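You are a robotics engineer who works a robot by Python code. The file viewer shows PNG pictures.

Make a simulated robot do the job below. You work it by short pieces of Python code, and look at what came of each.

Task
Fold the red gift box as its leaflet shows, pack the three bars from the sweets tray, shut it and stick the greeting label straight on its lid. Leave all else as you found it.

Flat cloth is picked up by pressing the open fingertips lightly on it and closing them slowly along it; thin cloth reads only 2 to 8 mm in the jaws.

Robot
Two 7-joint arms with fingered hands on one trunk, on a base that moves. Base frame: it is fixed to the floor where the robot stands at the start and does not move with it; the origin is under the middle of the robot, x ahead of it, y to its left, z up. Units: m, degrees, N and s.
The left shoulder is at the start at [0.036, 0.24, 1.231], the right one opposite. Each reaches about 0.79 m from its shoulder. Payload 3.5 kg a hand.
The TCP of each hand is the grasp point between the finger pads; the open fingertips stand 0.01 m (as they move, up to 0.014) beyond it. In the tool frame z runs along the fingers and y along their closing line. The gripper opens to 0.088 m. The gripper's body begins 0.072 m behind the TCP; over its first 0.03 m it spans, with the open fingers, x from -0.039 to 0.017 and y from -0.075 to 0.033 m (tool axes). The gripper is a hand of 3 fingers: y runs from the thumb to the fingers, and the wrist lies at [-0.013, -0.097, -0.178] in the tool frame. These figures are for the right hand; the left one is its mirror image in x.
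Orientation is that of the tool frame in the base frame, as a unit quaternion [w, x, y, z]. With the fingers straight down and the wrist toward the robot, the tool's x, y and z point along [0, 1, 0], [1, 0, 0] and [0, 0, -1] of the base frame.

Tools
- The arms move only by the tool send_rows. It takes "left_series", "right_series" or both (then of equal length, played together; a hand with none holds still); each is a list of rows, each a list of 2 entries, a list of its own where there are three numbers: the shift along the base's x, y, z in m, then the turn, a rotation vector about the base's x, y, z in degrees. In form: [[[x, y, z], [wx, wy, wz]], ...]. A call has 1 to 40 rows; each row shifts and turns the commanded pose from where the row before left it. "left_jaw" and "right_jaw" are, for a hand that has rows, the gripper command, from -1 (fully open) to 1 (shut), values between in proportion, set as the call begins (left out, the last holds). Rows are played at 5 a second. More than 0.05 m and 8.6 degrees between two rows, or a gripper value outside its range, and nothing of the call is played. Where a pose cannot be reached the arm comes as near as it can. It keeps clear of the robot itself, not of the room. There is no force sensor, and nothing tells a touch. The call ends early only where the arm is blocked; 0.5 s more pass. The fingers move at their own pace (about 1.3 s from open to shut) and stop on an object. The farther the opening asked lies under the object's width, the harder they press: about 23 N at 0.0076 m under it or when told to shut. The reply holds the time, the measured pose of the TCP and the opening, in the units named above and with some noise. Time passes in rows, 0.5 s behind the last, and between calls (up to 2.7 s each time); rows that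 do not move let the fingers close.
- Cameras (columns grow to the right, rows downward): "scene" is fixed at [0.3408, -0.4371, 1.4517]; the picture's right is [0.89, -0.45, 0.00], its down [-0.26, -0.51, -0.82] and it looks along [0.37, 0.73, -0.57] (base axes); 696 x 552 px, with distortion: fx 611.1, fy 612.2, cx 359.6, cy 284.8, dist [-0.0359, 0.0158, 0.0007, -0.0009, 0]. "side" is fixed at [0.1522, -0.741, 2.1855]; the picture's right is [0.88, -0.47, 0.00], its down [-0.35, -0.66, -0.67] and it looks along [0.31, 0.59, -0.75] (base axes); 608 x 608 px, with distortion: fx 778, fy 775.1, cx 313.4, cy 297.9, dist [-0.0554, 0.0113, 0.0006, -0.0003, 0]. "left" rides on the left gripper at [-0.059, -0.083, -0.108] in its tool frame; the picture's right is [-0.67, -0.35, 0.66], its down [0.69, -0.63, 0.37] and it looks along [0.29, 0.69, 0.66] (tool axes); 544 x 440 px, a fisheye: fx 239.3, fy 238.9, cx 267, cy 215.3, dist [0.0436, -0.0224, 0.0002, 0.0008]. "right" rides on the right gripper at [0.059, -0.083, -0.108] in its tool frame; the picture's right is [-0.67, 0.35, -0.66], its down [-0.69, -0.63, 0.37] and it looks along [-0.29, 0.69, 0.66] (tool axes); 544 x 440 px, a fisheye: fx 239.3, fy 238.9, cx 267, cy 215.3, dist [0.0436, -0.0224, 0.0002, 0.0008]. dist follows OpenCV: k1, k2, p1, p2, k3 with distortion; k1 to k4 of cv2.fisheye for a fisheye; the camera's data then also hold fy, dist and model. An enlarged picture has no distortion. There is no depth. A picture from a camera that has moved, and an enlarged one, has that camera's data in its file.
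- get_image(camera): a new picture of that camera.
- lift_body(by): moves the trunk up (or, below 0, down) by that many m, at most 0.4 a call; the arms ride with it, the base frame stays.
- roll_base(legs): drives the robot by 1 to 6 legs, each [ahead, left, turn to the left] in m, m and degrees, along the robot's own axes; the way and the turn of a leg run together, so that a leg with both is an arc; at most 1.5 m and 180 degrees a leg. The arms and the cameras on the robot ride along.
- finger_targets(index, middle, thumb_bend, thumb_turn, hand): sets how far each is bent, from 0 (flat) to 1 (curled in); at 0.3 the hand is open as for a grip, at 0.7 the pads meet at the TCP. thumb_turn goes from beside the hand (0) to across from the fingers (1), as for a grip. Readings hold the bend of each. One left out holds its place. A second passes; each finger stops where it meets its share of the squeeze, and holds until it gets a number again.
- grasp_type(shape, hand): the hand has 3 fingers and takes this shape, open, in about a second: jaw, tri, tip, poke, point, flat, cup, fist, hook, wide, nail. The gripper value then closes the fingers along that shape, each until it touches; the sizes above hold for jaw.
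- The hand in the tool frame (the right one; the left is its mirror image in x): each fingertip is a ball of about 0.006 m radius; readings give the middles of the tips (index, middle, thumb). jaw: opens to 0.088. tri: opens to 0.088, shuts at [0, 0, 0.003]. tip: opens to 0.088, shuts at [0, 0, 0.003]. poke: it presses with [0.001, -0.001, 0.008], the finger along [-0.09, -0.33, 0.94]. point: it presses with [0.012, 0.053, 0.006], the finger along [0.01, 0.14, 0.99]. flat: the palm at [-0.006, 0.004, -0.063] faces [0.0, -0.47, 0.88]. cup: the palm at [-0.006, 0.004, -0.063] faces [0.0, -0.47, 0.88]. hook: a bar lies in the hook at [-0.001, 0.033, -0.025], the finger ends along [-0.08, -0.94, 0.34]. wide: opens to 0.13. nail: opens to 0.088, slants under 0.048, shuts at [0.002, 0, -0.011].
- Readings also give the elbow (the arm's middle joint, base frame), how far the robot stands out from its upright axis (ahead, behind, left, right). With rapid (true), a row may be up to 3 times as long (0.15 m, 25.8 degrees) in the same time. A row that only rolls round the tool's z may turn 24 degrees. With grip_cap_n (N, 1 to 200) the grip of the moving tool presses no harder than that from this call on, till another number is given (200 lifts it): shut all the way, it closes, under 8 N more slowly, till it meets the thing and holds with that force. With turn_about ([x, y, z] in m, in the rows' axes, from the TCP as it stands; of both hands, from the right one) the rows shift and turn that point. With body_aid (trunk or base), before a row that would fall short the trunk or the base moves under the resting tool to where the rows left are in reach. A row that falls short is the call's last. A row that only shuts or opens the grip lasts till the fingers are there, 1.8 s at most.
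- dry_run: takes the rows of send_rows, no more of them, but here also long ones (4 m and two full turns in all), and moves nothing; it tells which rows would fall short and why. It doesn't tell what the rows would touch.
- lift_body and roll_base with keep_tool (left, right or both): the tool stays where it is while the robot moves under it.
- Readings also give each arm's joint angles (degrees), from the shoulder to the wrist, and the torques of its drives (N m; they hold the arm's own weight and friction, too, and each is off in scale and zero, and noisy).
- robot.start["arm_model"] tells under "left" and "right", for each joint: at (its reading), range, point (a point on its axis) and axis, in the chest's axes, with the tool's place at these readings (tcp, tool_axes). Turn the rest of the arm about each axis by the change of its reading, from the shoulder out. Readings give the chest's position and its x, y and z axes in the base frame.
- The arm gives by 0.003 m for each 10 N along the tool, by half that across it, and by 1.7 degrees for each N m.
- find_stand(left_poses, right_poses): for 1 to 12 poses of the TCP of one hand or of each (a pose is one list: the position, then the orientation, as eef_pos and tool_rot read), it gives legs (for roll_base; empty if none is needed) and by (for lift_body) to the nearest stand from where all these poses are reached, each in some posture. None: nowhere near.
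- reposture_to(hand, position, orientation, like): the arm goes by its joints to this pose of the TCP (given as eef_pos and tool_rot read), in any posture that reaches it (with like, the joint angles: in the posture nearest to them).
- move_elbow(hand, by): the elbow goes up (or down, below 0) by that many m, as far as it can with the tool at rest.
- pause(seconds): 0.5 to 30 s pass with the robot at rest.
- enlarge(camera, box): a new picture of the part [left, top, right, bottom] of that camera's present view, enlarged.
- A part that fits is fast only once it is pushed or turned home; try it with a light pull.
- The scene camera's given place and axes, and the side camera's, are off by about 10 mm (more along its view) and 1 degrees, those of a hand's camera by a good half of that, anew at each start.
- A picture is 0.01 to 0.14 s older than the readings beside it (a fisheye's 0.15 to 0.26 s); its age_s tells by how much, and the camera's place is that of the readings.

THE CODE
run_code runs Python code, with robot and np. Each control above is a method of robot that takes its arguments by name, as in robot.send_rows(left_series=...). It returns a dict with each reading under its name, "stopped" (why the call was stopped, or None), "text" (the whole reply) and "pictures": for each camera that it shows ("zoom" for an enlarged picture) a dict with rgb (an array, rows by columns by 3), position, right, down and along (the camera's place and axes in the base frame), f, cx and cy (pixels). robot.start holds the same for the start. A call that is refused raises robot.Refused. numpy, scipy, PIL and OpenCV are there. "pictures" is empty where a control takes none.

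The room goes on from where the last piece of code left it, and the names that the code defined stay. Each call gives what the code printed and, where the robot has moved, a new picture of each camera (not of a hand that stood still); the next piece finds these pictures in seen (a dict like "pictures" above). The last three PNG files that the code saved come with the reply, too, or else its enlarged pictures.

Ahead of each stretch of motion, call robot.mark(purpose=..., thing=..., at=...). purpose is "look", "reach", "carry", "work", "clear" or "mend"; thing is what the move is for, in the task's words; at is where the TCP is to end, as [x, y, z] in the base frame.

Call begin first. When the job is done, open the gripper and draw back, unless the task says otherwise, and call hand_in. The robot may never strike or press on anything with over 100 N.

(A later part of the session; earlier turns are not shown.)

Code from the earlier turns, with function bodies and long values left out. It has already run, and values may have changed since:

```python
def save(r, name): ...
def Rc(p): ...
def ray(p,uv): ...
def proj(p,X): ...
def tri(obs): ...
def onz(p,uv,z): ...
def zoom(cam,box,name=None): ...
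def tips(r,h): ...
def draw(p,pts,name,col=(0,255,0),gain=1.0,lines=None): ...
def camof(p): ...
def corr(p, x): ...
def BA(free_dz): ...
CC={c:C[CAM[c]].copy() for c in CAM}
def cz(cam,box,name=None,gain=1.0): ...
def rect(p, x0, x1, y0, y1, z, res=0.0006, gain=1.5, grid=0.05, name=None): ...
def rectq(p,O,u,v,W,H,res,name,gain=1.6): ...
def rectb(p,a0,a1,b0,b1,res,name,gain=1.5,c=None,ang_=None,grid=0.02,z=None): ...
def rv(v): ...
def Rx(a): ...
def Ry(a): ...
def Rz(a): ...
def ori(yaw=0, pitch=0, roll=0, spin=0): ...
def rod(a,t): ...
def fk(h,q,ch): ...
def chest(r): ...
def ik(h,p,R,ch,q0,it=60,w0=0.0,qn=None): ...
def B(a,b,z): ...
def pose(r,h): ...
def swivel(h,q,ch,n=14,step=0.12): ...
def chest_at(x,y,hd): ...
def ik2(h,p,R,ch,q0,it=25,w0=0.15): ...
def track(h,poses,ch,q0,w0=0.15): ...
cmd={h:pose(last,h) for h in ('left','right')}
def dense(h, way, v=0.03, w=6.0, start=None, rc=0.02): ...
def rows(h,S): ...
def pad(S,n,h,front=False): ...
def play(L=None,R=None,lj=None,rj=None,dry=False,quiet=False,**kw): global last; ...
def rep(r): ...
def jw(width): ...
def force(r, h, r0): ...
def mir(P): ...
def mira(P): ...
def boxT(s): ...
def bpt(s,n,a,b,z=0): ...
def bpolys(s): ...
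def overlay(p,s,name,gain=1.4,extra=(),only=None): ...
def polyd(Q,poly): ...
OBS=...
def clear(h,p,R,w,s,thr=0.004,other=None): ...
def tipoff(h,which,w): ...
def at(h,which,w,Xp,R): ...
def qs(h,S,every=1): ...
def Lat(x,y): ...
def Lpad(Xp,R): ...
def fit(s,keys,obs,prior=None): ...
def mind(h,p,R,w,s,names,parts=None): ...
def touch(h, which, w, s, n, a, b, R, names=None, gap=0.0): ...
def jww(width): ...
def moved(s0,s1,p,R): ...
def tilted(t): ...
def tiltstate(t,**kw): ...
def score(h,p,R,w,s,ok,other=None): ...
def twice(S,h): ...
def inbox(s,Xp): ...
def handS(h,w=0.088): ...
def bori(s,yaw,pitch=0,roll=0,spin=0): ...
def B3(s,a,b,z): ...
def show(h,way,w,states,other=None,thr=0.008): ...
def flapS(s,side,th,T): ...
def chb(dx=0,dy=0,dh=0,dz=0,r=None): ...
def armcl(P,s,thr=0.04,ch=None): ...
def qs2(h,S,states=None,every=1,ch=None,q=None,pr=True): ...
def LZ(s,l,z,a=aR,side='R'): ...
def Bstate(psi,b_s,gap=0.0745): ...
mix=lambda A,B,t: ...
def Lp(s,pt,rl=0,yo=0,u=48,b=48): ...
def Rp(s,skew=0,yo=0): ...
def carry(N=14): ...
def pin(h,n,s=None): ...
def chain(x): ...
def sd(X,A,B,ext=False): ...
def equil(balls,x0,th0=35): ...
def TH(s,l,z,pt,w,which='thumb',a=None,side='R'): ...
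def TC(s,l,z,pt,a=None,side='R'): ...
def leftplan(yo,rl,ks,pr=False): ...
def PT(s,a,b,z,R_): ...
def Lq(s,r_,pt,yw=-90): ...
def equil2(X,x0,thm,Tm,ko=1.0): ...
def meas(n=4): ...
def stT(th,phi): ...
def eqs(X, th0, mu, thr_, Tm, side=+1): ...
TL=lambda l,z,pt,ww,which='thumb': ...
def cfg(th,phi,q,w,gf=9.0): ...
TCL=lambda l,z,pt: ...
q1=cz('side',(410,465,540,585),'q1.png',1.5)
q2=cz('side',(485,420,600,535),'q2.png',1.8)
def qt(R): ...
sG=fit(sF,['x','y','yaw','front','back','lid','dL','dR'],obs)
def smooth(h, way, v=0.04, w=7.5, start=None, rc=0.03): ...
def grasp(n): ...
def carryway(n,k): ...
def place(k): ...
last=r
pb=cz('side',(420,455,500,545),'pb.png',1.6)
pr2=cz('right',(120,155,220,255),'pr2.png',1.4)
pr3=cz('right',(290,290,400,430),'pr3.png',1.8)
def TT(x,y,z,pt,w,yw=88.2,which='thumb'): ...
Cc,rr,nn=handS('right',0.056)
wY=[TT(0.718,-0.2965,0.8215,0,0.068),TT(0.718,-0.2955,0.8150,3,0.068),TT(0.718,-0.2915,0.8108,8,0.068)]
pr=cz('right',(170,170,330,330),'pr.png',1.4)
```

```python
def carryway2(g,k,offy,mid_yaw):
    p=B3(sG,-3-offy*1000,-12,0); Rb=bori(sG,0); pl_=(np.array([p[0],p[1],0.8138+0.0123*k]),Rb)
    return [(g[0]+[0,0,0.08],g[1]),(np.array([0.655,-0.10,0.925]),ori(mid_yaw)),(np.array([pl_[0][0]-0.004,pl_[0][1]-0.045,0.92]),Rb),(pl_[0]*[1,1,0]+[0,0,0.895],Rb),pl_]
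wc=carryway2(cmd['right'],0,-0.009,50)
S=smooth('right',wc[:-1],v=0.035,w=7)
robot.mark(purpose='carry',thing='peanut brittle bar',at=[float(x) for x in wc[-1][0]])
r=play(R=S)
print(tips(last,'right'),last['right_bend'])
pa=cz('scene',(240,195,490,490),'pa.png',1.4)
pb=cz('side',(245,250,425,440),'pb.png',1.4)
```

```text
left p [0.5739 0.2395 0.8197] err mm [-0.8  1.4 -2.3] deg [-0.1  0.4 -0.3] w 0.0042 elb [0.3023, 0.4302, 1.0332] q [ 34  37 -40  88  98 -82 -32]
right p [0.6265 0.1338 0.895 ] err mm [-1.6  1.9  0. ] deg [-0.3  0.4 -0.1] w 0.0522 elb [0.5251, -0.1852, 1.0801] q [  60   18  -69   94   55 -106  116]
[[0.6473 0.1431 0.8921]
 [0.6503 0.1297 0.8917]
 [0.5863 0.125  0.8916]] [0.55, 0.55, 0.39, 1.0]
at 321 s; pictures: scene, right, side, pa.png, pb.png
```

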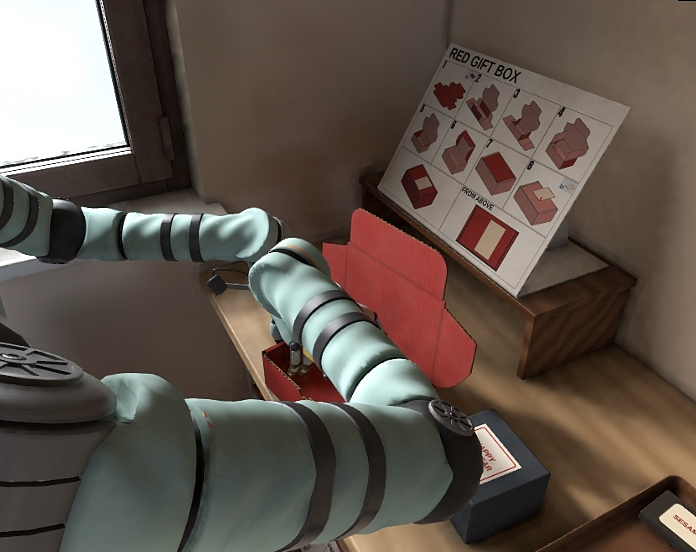

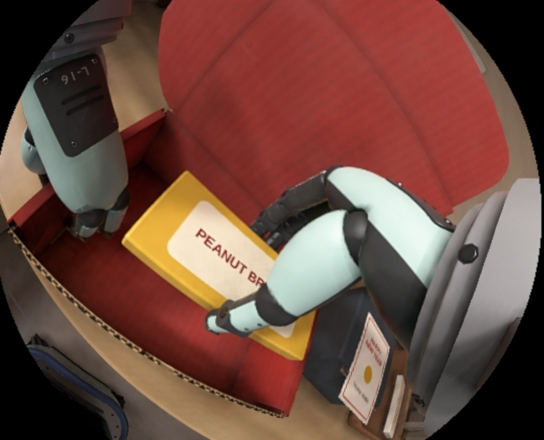

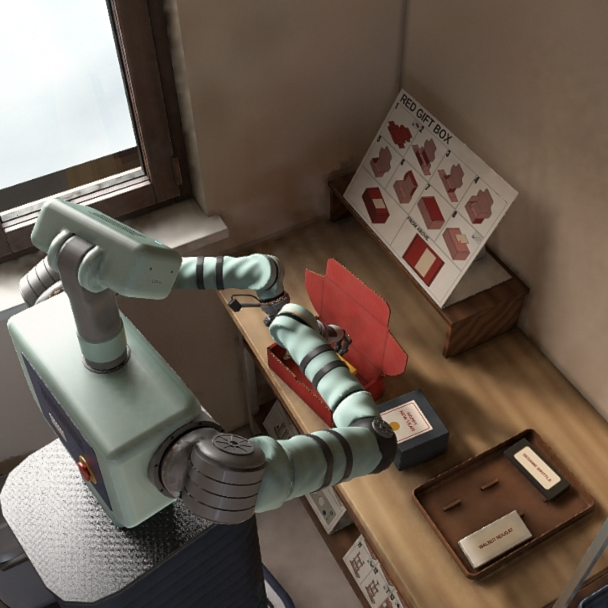

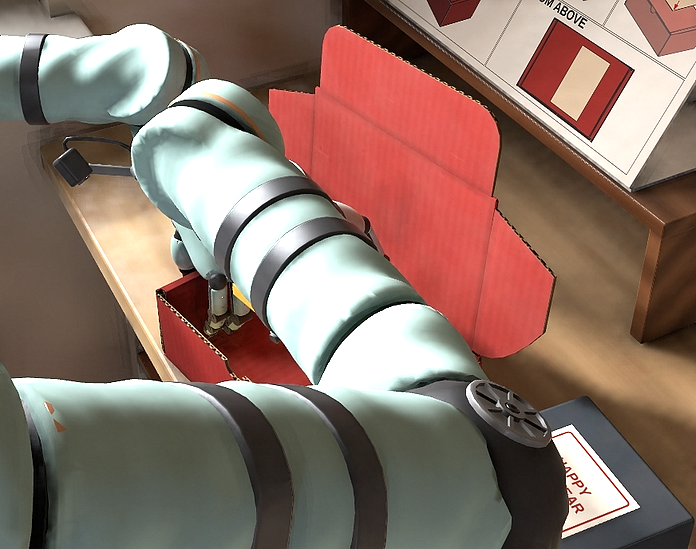

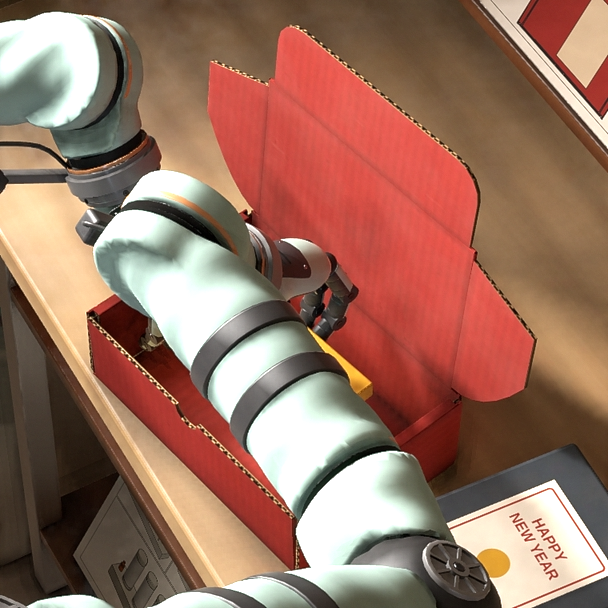

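```python
obs=[(pa,'front',(-137,105.7),(158,293)),(pa,'dL',(244,156),(269,89)),(pa,'dR',(244,-156),(555,277)),(pa,'lid',(270,-97),(497,202)),(pa,'lid',(270,97),(316,89)),
(pb,'front',(-137,105.7),(90,316)),(pb,'floor',(-70,107),(93,370)),(pb,'dL',(244,156),(212,61)),(pb,'dR',(244,-156),(535,338)),(pb,'lid',(270,-97),(476,250)),(pb,'lid',(270,97),(270,81)),(pb,'oR',(70.5,-175),(461,400))]
sG=fit(sG,['x','y','yaw'],obs)
wc=carryway2(cmd['right'],0,-0.009,50); pl0=wc[-1]
pl0=(pl0[0]+[0.001,-0.0015,0],pl0[1])
oL_=(*pose(last,'left'),0.009)
print(clear('right',*pl0,0.05,sG,0.02,other=oL_))
S=smooth('right',[(pl0[0]+[0,0,0.02],pl0[1])],v=0.025)+dense('right',[pl0],v=0.007,start=(pl0[0]+[0,0,0.02],pl0[1]))
r=play(R=S)
print(tips(last,'right'))
pr=cz('right',(100,130,340,370),'pr.png',1.5)
```

```text
{'x': 0.6229, 'y': 0.1449, 'yaw': 12.5} res [ 0  1  1  1  0 -1  0 -1  1  0  0  0  2  4 -2  0  0  0 -1  2  1 -1 -1 -1]
{'index-floor': 1, 'middle-floor': 1, 'thumb-floor': 1, 'middle-back': 6, 'middle-lid': 15, 'index-table': 4, 'middle-table': 4, 'thumb-table': 4, 'HANDS cam-palm': 37}
left p [0.574  0.2396 0.8196] err mm [-0.7  1.5 -2.4] deg [-0.1  0.4 -0.3] w 0.0043 elb [0.3023, 0.4302, 1.0332] q [ 35  37 -40  88  98 -82 -32]
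right p [0.6312 0.1326 0.8141] err mm [-1.1 -0.4  0.3] deg [-0.1  0.2 -0.3] w 0.0524 elb [0.5107, -0.181, 1.0544] q [ 56  16 -76  83  43 -89 112]
[[0.6518 0.1423 0.8113]
 [0.6562 0.1272 0.8114]
 [0.5912 0.1231 0.8106]]
at 323 s; pictures: scene, right, side, pr.png
```

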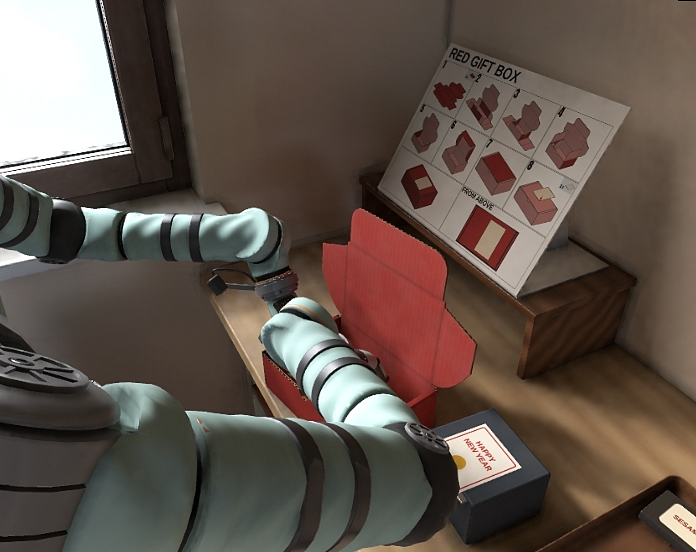

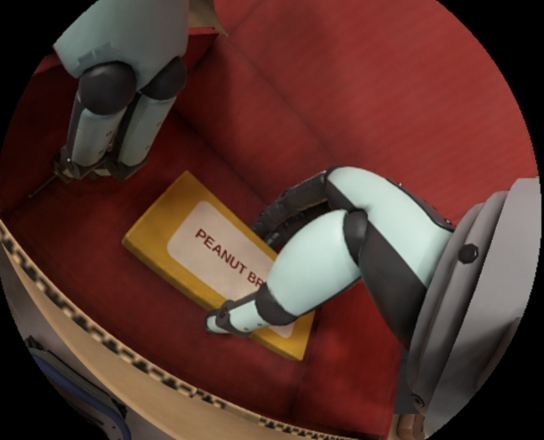

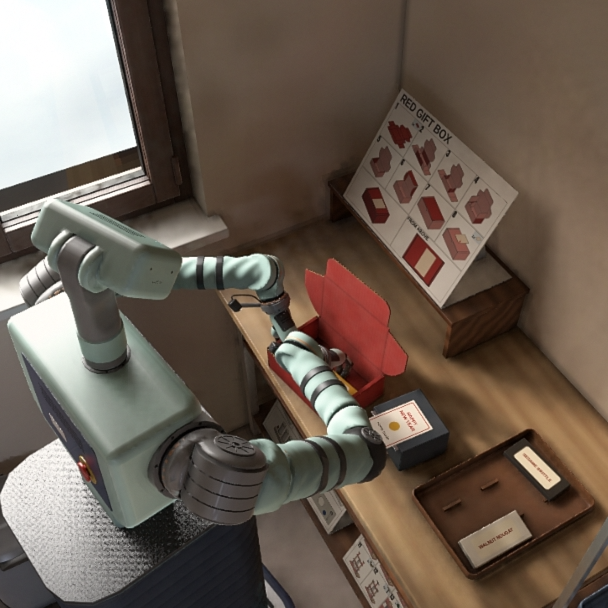

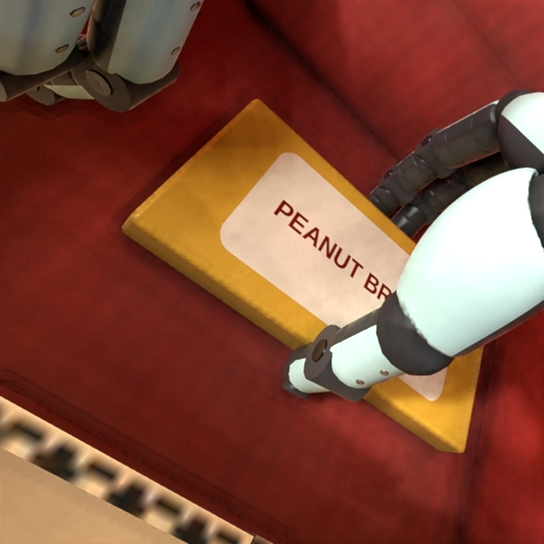

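```python
def leave(p,R_,back=0.007):
    y_=R_.apply([0,1,0]); return [(p-[0,0,0.001],R_)]*2+[(p-y_*back*0.5,R_),(p-y_*back+[0,0,0.003],R_)]
p,R_=cmd['right']; Sv=leave(p,R_)
hW=TT(0.7245,-0.3665,0.834,5,0.062,90.2)
way=[(Sv[-1][0]*[1,1,0]+[0,0,0.915],R_),(np.array([0.655,-0.10,0.925]),ori(50)),(hW[0]+[0,0.0,0.055],hW[1]),hW]
S=smooth('right',way,v=0.04,w=7.5,start=Sv[-1])
print(len(S),[c for c in [clear('right',p,R_,0.064,sG,0.008,other=oL_) for p,R_ in S] if c])
robot.mark(purpose='clear',thing='peanut brittle bar',at=[float(x) for x in way[0][0]])
r=play(R=Sv+S[:3],rj=jw(0.063),quiet=True) if False else None
robot.mark(purpose='reach',thing='walnut nougat bar',at=[0.7245,-0.32,0.82])
r=play(R=Sv+S,rj=jw(0.063))
print(tips(last,'right'),last['right_bend'])
pr=cz('right',(150,230,310,390),'pr.png',1.4)
overlay(pr,sG,'o.png',extra=list(tips(last,'right'))+[np.array([0.7245,-0.361,0.8175]),np.array([0.7245,-0.375,0.822]),np.array([0.7245,-0.307,0.8255])],only=['none'])
pb=cz('side',(245,280,405,440),'pb.png',1.4)
```

```text
17 []
left p [0.5738 0.2366 0.8205] err mm [-0.9 -1.5 -1.5] deg [ 0.   0.4 -0.3] w 0.0043 elb [0.3023, 0.4302, 1.0332] q [ 35  38 -40  88  98 -82 -31]
right p [ 0.7251 -0.328   0.8393] err mm [ 0.7  1.7 -0.9] deg [ 0.   0.3 -0.2] w 0.0633 elb [0.4684, -0.4124, 1.1073] q [ 37  58 -38  46 145 -92 -76]
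[[ 0.7206 -0.2903  0.8399]
 [ 0.7351 -0.29    0.8392]
 [ 0.7255 -0.365   0.8335]] [0.42, 0.41, 0.41, 0.99]
at 328 s; pictures: scene, right, side, pr.png, o.png, pb.png
```

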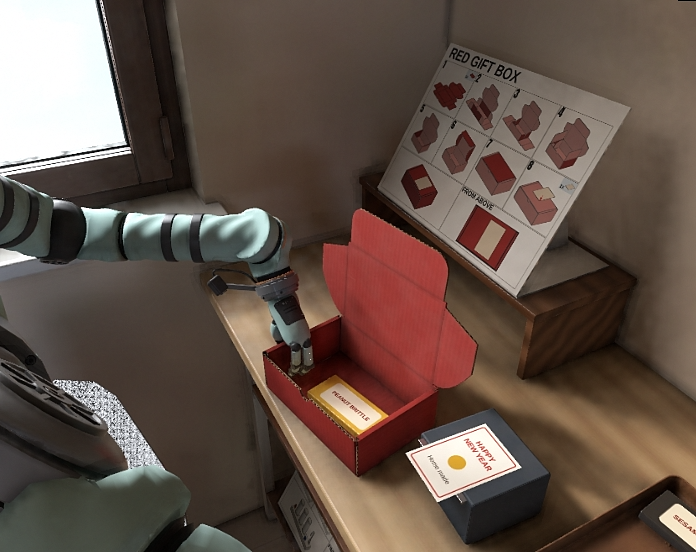

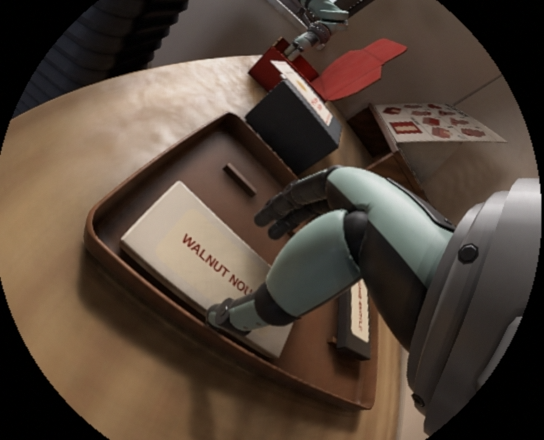

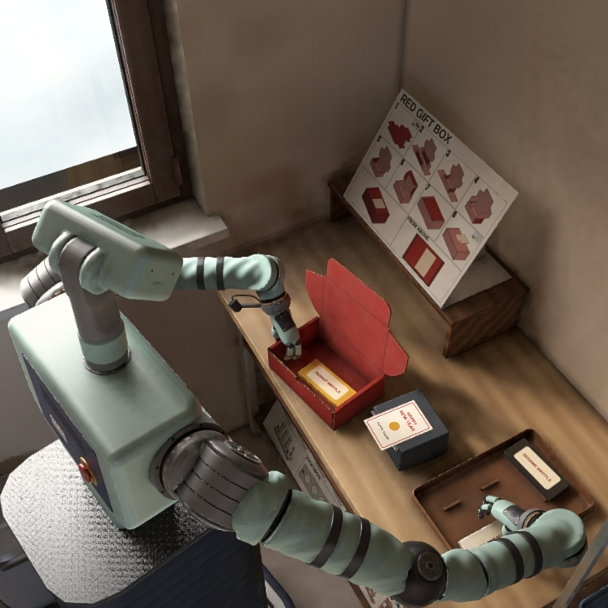

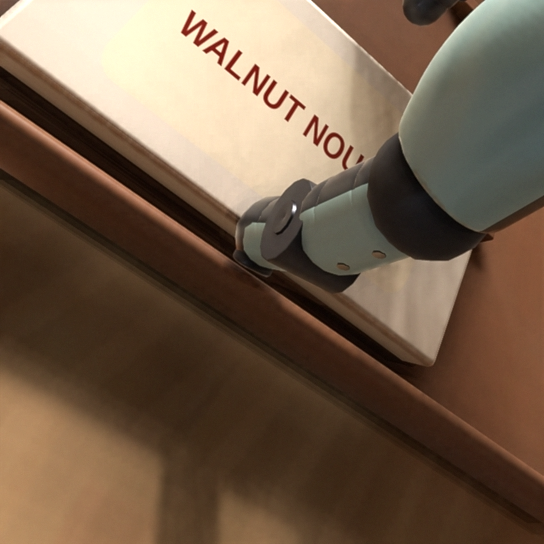

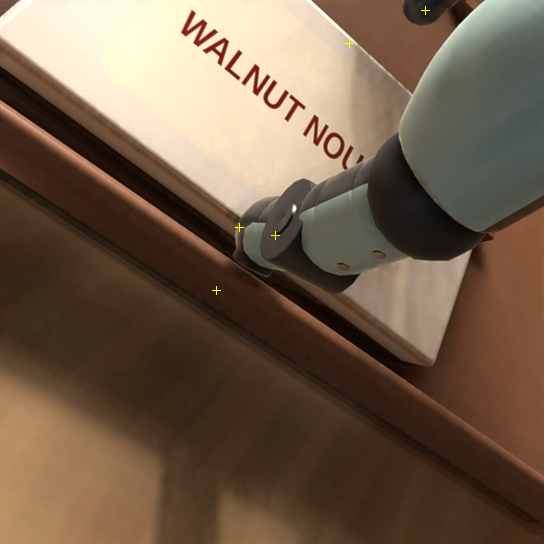

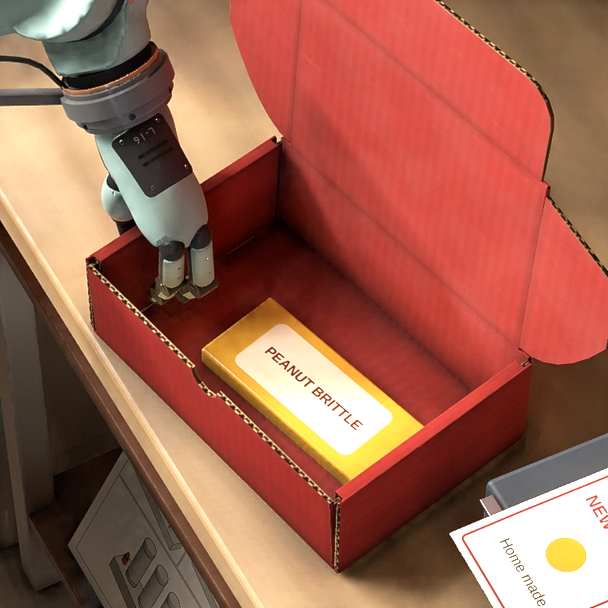

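```python
wW=[TT(0.724,y,z,pt,0.063,90.2) for y,z,pt in [(-0.3675,0.8225,5),(-0.3665,0.8185,6),(-0.3615,0.8140,8),(-0.3535,0.8112,10)]]
S=dense('right',wW[:1],v=0.006)+dense('right',wW[1:],v=0.0035,w=2,start=wW[0])
r=play(R=S)
print(tips(last,'right'),last['right_bend'])
pr=cz('right',(150,170,330,350),'pr.png',1.2)
r=play(R=[cmd['right']],rj=1,grip_cap_n=14)
print(tips(last,'right'),last['time_s'],last['right_bend'])
pr2=cz('right',(150,170,330,350),'pr2.png',1.2)
```

```text
left p [0.5737 0.2365 0.8207] err mm [-1.  -1.6 -1.3] deg [ 0.2  0.3 -0.3] w 0.0041 elb [0.3014, 0.4295, 1.0326] q [ 35  38 -40  88  98 -82 -31]
right p [ 0.7241 -0.3175  0.8211] err mm [ 0.2 -0.6  0.4] deg [-0.4 -0.1  0. ] w 0.0626 elb [0.4742, -0.3896, 1.09] q [ 37  52 -32  37 144 -97 -79]
[[ 0.7194 -0.28    0.8247]
 [ 0.7339 -0.2796  0.8241]
 [ 0.7244 -0.3534  0.8128]] [0.42, 0.41, 0.41, 0.99]
left p [0.5735 0.2368 0.8205] err mm [-1.2 -1.3 -1.5] deg [ 0.2  0.3 -0.3] w 0.0042 elb [0.3014, 0.4295, 1.0326] q [ 35  38 -40  88  98 -82 -31]
right p [ 0.7241 -0.3172  0.8213] err mm [ 0.2 -0.3  0.6] deg [-0.2 -0.1  0.1] w 0.0546 elb [0.4753, -0.3868, 1.0885] q [ 37  52 -32  37 144 -97 -79]
[[ 0.7185 -0.289   0.8236]
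 [ 0.7335 -0.2905  0.8213]
 [ 0.7238 -0.3557  0.8117]] 331.5 [0.49, 0.51, 0.4, 0.99]
at 331 s; pictures: scene, right, side, pr.png, pr2.png
```

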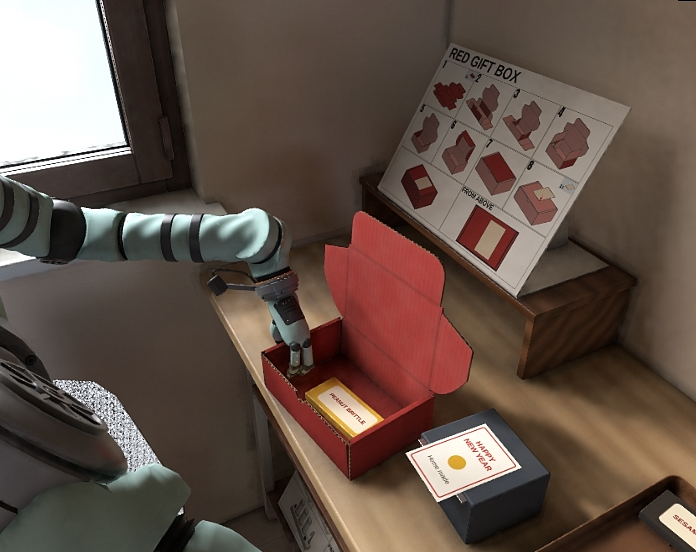

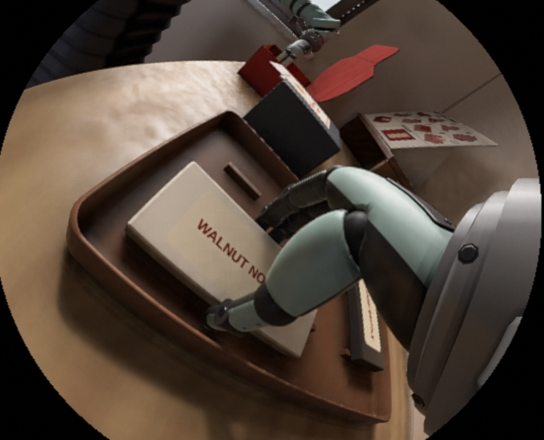

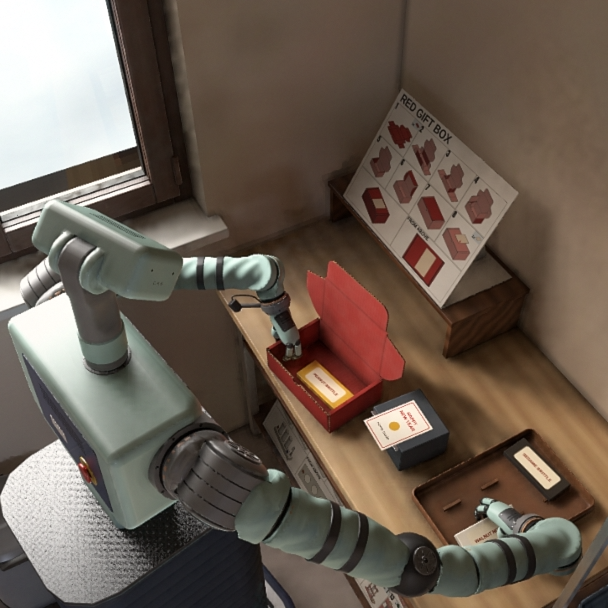

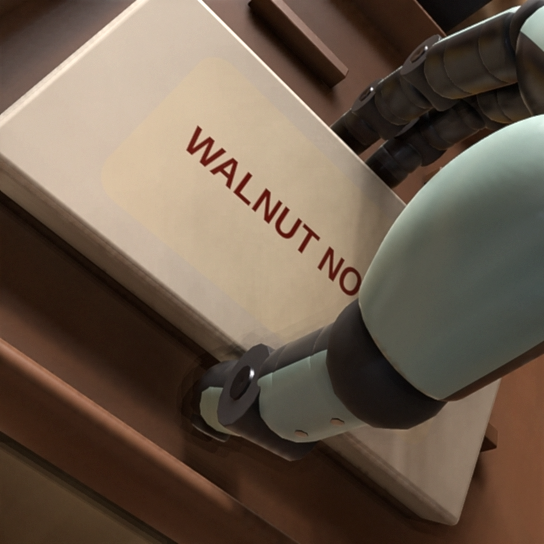

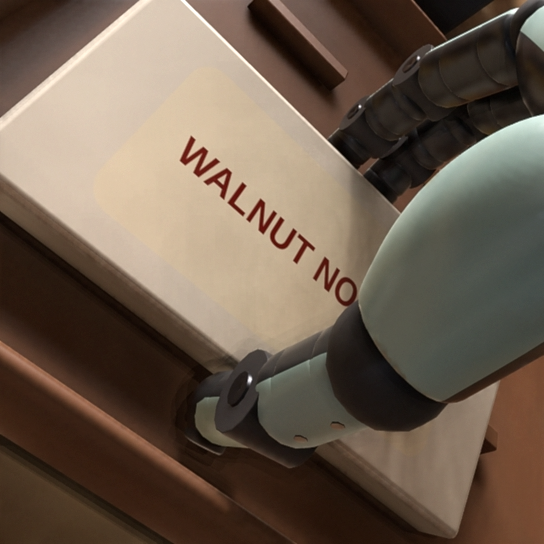

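```python
wc=carryway2(cmd['right'],1,-0.0055,50)
S=smooth('right',wc[:-1],v=0.035,w=7)
cmd['left']=(pose(last,'left')[0],cmd['left'][1])
robot.mark(purpose='carry',thing='walnut nougat bar',at=[float(x) for x in wc[-1][0]])
r=play(R=S[:7],L=[cmd['left']]*7,lj=jw(0.014),quiet=True) if False else None
r=play(R=S,L=[cmd['left']]*len(S),lj=jw(0.014))
print(tips(last,'right'),last['right_bend'])
pa=cz('scene',(240,195,490,490),'pa.png',1.4)
pb=cz('side',(245,250,425,440),'pb.png',1.4)
pr=cz('right',(60,130,340,410),'pr.png',1.4)
```

```text
left p [0.5743 0.2367 0.8207] err mm [ 0.8 -0.1  0.2] deg [-0.1  0.4 -0.5] w 0.013 elb [0.3044, 0.4291, 1.0297] q [ 35  37 -40  88  98 -83 -31]
right p [0.6275 0.1344 0.8949] err mm [-0.4  0.7 -0.1] deg [-0.1  0.1 -0. ] w 0.0505 elb [0.4972, -0.1821, 1.0385] q [  51   14  -59   94   48 -110  107]
[[0.6515 0.1455 0.8915]
 [0.6547 0.1303 0.8924]
 [0.5919 0.1264 0.8911]] [0.52, 0.51, 0.43, 0.99]
at 336 s; pictures: scene, right, left, side, pa.png, pb.png, pr.png
```

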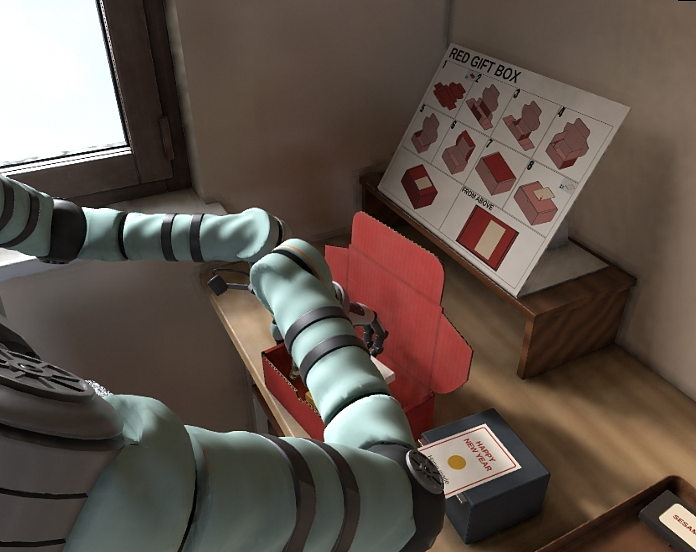

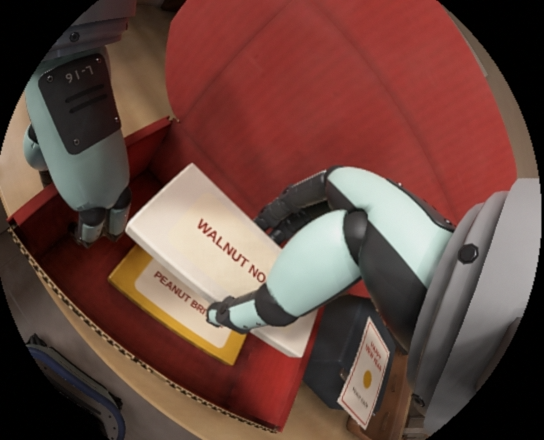

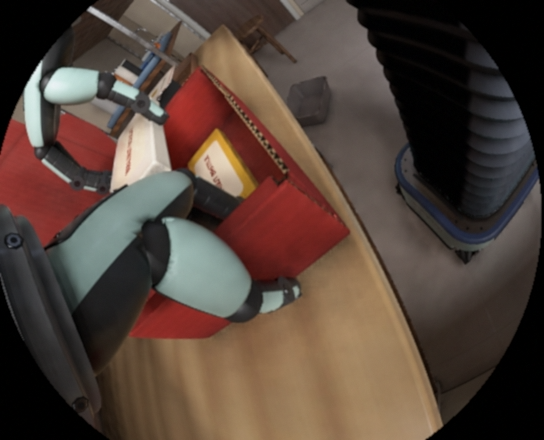

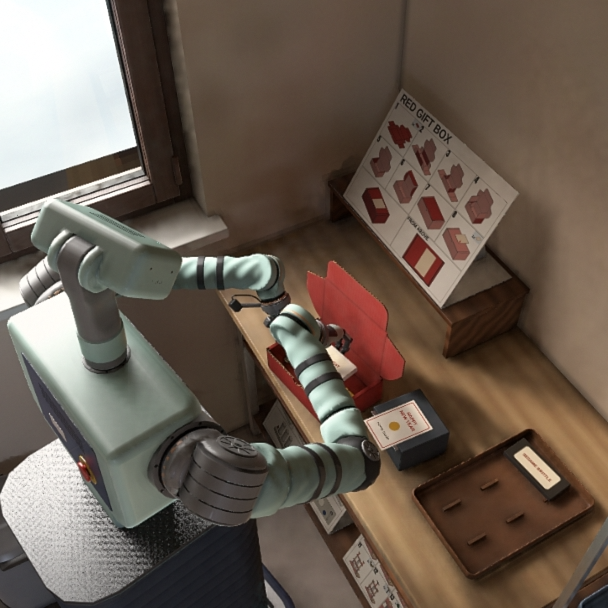

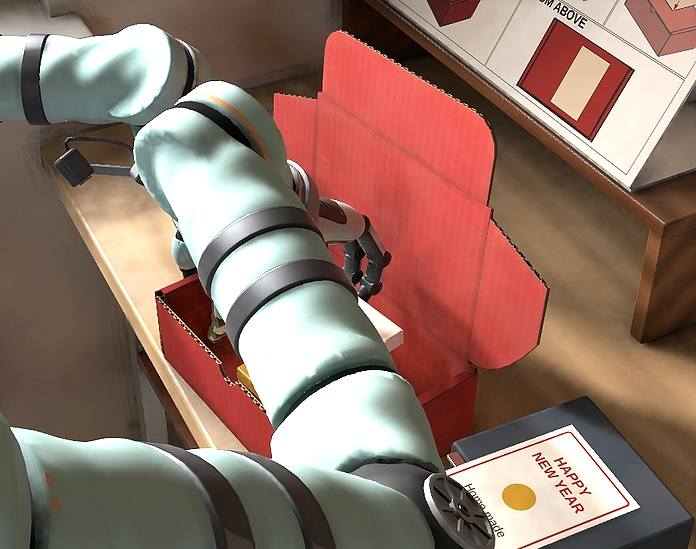

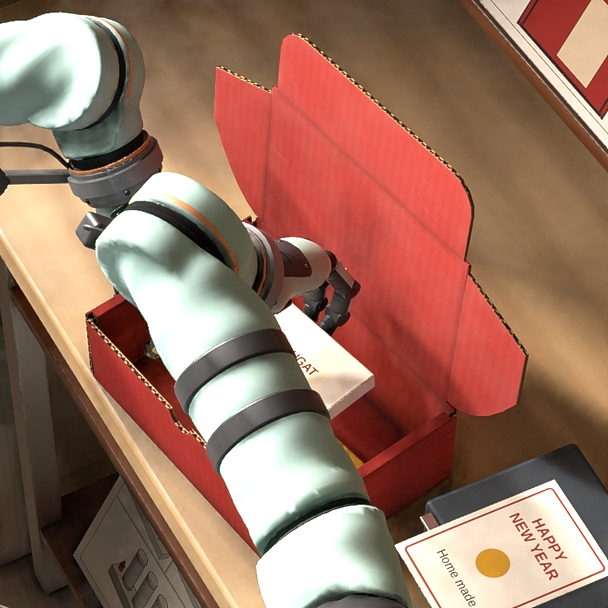

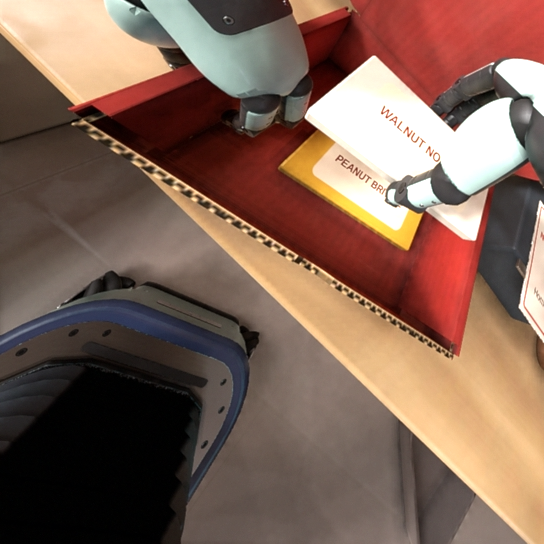

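```python
obs=[(pa,'front',(-137,105.7),(157,295)),(pa,'dL',(244,156),(274,94)),(pa,'dR',(244,-156),(549,289)),(pa,'lid',(270,-97),(492,210)),(pa,'lid',(270,97),(320,93)),
(pb,'front',(-137,105.7),(89,318)),(pb,'floor',(-70,107),(92,372)),(pb,'dL',(244,156),(218,68)),(pb,'dR',(244,-156),(527,355)),(pb,'lid',(270,-97),(469,263)),(pb,'lid',(270,97),(275,88)),(pb,'oR',(70.5,-175),(455,412))]
sG=fit(sG,['x','y','yaw'],obs)
Y=[onz(pr,u,0.8155) for u in [(280,164),(408,247)]]; print([inbox(sG,y) for y in Y])
p,R_=pose(last,'right')
Wc=[onz(pr,u,0.8985) for u in [(374,55),(306,113),(476,240)]]; print([np.round(R_.inv().apply(w-p)*1000) for w in Wc])
print(np.round(R_.inv().apply(tips(last,'right')-p)*1000,1))
```

```text
{'x': 0.6176, 'y': 0.1408, 'yaw': 10.2} res [-1  0  0 -1  0  0  1  1  0  0 -1 -1  2  3 -2 -3  0 -1  1  3  0 -2 -1  1]
[array([-35.,  49.,  13.]), array([-27., -79.,  13.])]
[array([66., 23., -4.]), array([ 65., -35.,  -4.]), array([-63., -31.,  -3.])]
[[  5.7  25.8   3.4]
 [ -9.9  25.7   2.5]
 [ -0.1 -36.5   3.9]]
at 336 s; pictures: none, as the robot has not moved
```

```python
p=B3(sG,2.5,-14,0); pl1=(np.array([p[0],p[1],0.8256]),ori(10.7))
print(clear('right',*pl1,0.064,sG,0.02,other=(*pose(last,'left'),0.013)))
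S=smooth('right',[(pl1[0]+[0,0,0.015],pl1[1])],v=0.025)+dense('right',[pl1],v=0.006,start=(pl1[0]+[0,0,0.015],pl1[1]))
r=play(R=S)
pr=cz('right',(100,130,340,370),'pr.png',1.3)
```

```text
{'index-floor': 13, 'middle-floor': 13, 'thumb-floor': 13, 'middle-back': 8, 'middle-lid': 12, 'index-table': 16, 'middle-table': 16, 'thumb-table': 16, 'HANDS cam-palm': 47}
left p [0.5743 0.2367 0.8208] err mm [ 0.8 -0.1  0.3] deg [-0.1  0.4 -0.5] w 0.013 elb [0.3044, 0.4291, 1.0297] q [ 35  37 -40  88  98 -83 -31]
right p [0.6233 0.1287 0.8268] err mm [0.8 1.3 1.2] deg [-0.3  0.2 -0.1] w 0.0501 elb [0.4847, -0.1887, 1.0246] q [ 48  14 -65  87  39 -98 107]
at 338 s; pictures: scene, right, side, pr.png
```

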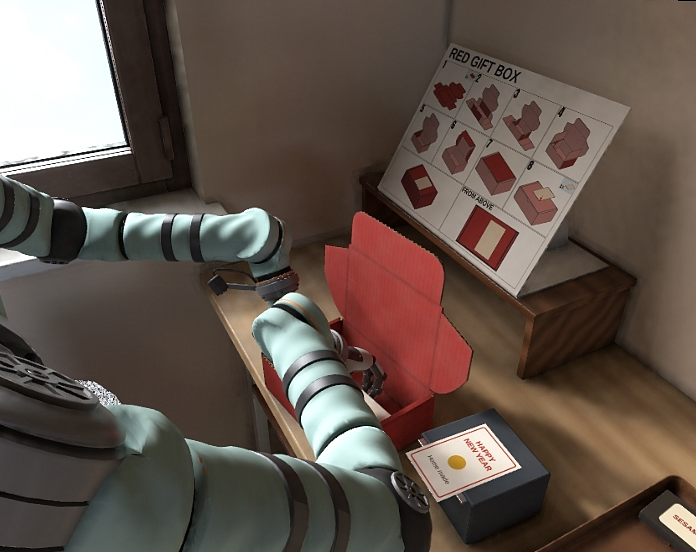

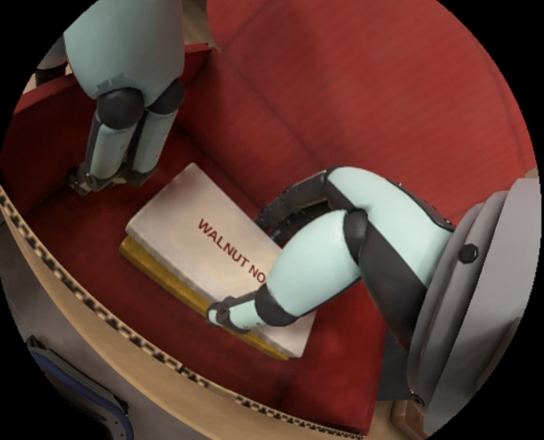

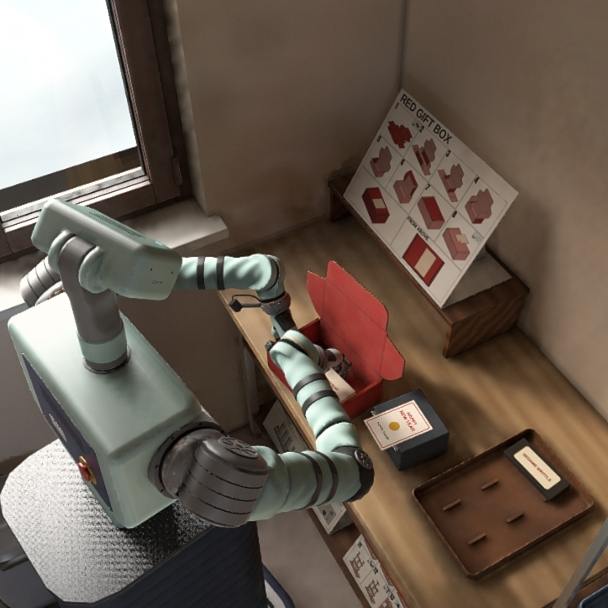

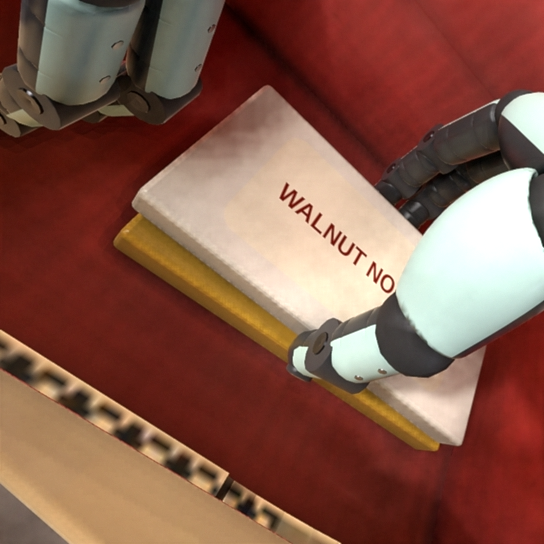

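```python
p,R_=cmd['right']; Sv=leave(p,R_,0.004)
gD=(np.array([0.8828,-0.2538,0.8220]),ori(6.5))
way=[(Sv[-1][0]*[1,1,0]+[0,0,0.915],R_),(np.array([0.645,-0.04,0.93]),ori(9)),(gD[0]+[-0.003,0,0.085],gD[1]),(gD[0]+[0,0,0.022],gD[1])]
S=smooth('right',way,v=0.042,w=7.5,start=Sv[-1],rc=0.04)
OBS.pop('white')
print(len(S),[c for c in [clear('right',p,R_,0.066,sG,0.012) for p,R_ in S] if c])
d=play(R=Sv+S+[gD],dry=True)
if 'every row is in reach' in d['text']:
    robot.mark(purpose='reach',thing='sesame brittle bar',at=[float(x) for x in gD[0]])
    r=play(R=Sv+S,rj=jw(0.066))
    print(tips(last,'right'),last['right_bend'])
    pr=cz('right',(130,150,340,360),'pr.png',1.6)
    ex_=[np.array([*(gD[0][:2]+Rz(6.5).apply([sx*0.027,sy*0.064,0])[:2]),0.825]) for sx in(-1,1) for sy in (-1,0,1)]
    overlay(pr,sG,'o.png',extra=list(tips(last,'right'))+ex_,only=['none'],gain=1.6)
    pb=cz('side',(245,250,425,440),'pb.png',1.4)
```

```text
16 []
21 rows; every row is in reach
right fingertips at the last pose, as now bent (base frame): [[0.908, -0.246, 0.819], [0.91, -0.261, 0.819], [0.846, -0.258, 0.819]]
left p [0.5744 0.2366 0.8215] err mm [ 0.9 -0.2  1. ] deg [ 0.   0.4 -0.3] w 0.013 elb [0.3044, 0.4291, 1.0297] q [ 35  37 -40  88  98 -82 -31]
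right p [ 0.8841 -0.2548  0.8453] err mm [ 1.3 -1.   1.3] deg [-0.1 -0.1  0.1] w 0.0675 elb [0.5119, -0.3335, 1.0943] q [ 48  43 -38  47  65 -49  27]
[[ 0.9231 -0.2445  0.8408]
 [ 0.9238 -0.2592  0.8418]
 [ 0.8444 -0.2598  0.842 ]] [0.4, 0.4, 0.39, 0.99]
at 342 s; pictures: scene, right, side, pr.png, o.png, pb.png
```

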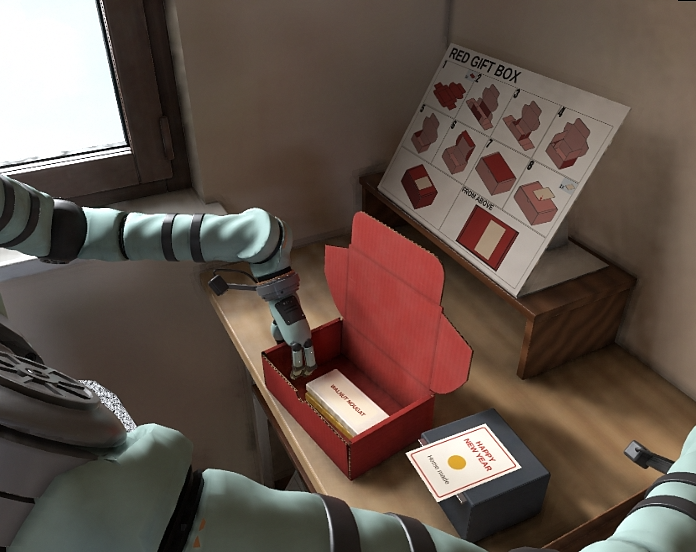

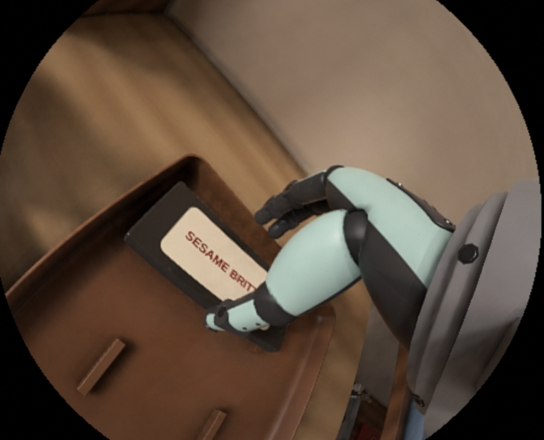

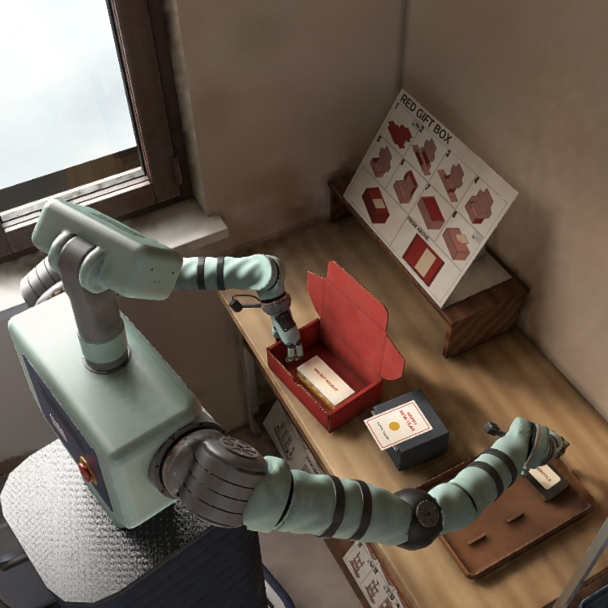

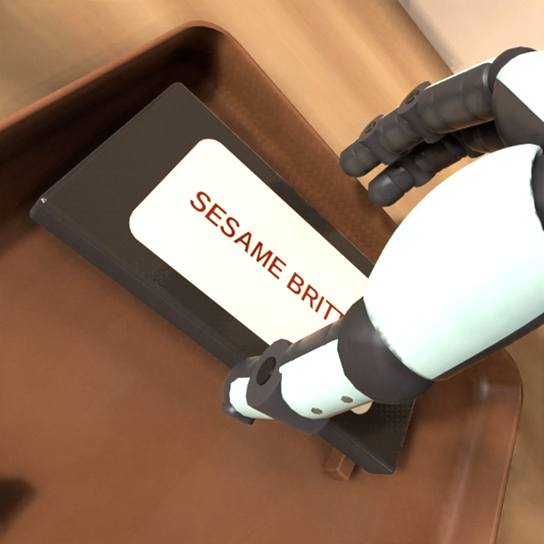

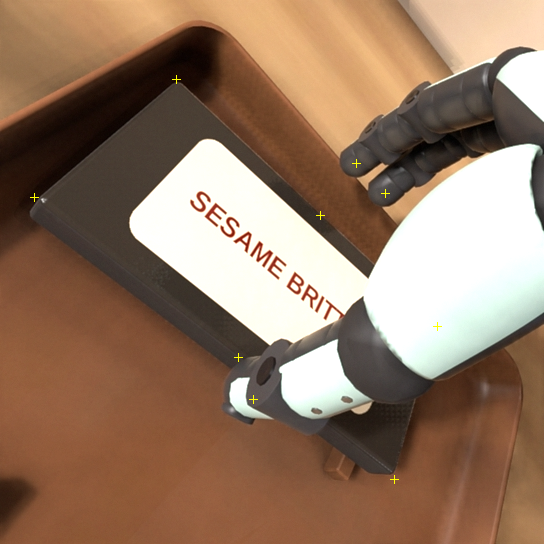

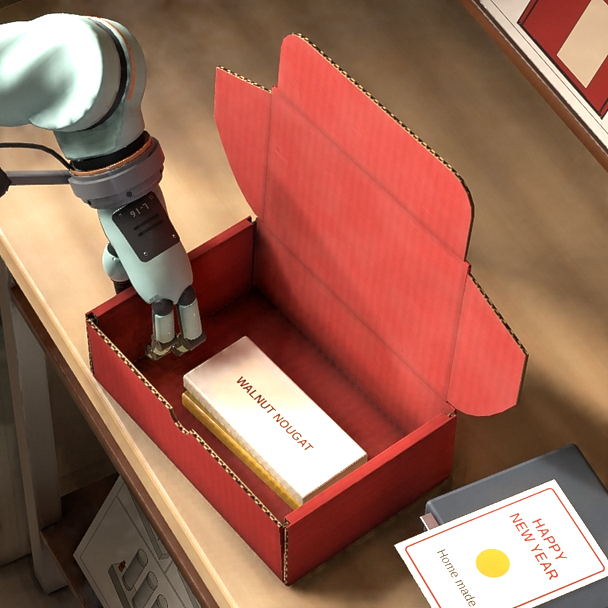

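```python
gD=(np.array([0.8795,-0.2535,0.8212]),ori(6.5))
S=dense('right',[(gD[0]+[0,0,0.012],gD[1]),gD],v=0.008)
r=play(R=S,quiet=True); print(tips(last,'right'))
r=play(R=[cmd['right']],rj=1,grip_cap_n=14)
print(tips(last,'right'),last['time_s'],last['right_bend'])
pr2=cz('right',(150,170,330,350),'pr2.png',1.6)
```

```text
[[ 0.9202 -0.2432  0.8165]
 [ 0.9215 -0.2585  0.8183]
 [ 0.8415 -0.2585  0.8177]]
left p [0.5746 0.2366 0.8214] err mm [ 1.1 -0.2  0.9] deg [ 0.   0.5 -0.3] w 0.013 elb [0.3011, 0.4297, 1.0314] q [ 35  37 -40  88  98 -82 -31]
right p [ 0.8811 -0.2536  0.8206] err mm [ 1.6 -0.1 -0.6] deg [-0.1 -0.1  0.1] w 0.0505 elb [0.5113, -0.3225, 1.086] q [ 47  41 -38  44  64 -45  24]
[[ 0.9115 -0.2448  0.8177]
 [ 0.9146 -0.2603  0.818 ]
 [ 0.8504 -0.2573  0.8175]] 345.7 [0.47, 0.46, 0.48, 1.0]
at 346 s; pictures: scene, right, side, pr2.png
```

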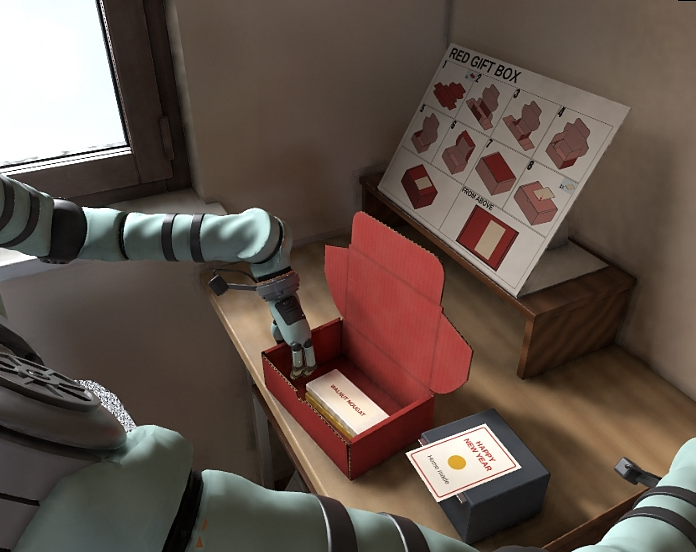

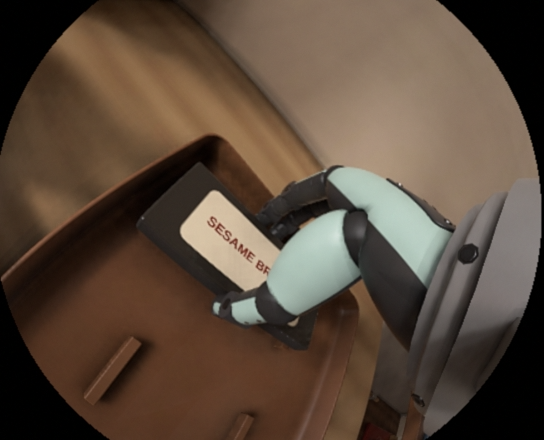

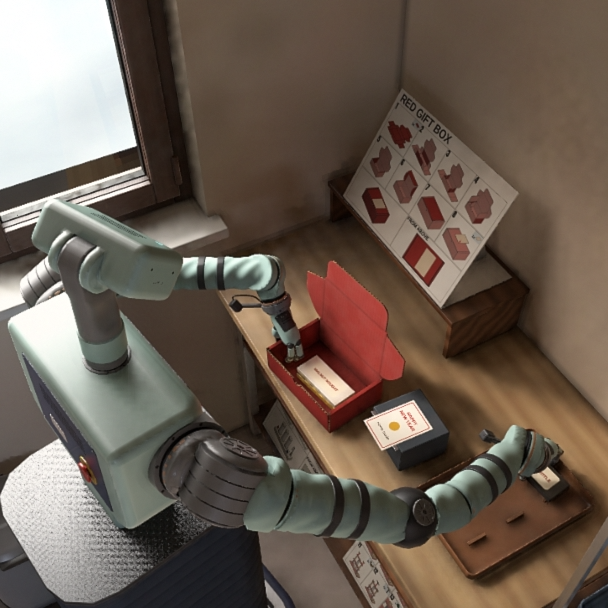

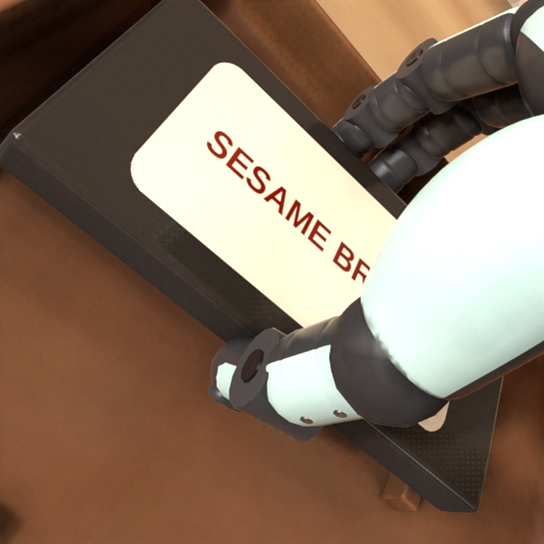

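```python
X=np.array([onz(pb,u,0.828) for u in [(184,375),(246,337),(367,457),(303,501)]]); E=np.roll(X,-1,0)-X
print(inbox(sG,X.mean(0)),np.round(np.linalg.norm(E,axis=1),4),np.round(np.degrees(np.arctan2(E[:,1],E[:,0])),1))
c=X.mean(0); Rb=ori(11.0); pl2=(np.array([c[0]-0.0015,c[1]-0.001,0.8368]),Rb)
g=cmd['right']
way=[(g[0]+[-0.003,0,0.09],g[1]),(np.array([0.65,-0.10,0.928]),ori(9)),(np.array([pl2[0][0],pl2[0][1]-0.045,0.92]),Rb),(pl2[0]*[1,1,0]+[0,0,0.895],Rb),(pl2[0]+[0,0,0.016],Rb)]
S=smooth('right',way,v=0.035,w=7,rc=0.035)
print([c_ for c_ in [clear('right',p,R_,0.052,sG,0.012,other=(*pose(last,'left'),0.013)) for p,R_ in S] if c_])
robot.mark(purpose='carry',thing='sesame brittle bar',at=[float(x) for x in pl2[0]])
r=play(R=S+dense('right',[pl2],v=0.006,start=S[-1]))
pr=cz('right',(100,130,340,370),'pr.png',1.5)
```

```text
[ -5. -13.  26.] [0.0533 0.1287 0.0552 0.13  ] [   9.7  -79.2 -168.9  100. ]
[]
left p [0.5726 0.237  0.8212] err mm [-0.9  0.2  0.7] deg [-0.1  0.5 -0.3] w 0.013 elb [0.3011, 0.4297, 1.0314] q [ 35  37 -40  87  98 -82 -31]
right p [0.6121 0.1259 0.839 ] err mm [-1.7 -0.5  2.2] deg [-0.1  0.1  0. ] w 0.0496 elb [0.4895, -0.1901, 1.0227] q [  47   14  -65   90   40 -102  109]
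at 350 s; pictures: scene, right, side, pr.png
```

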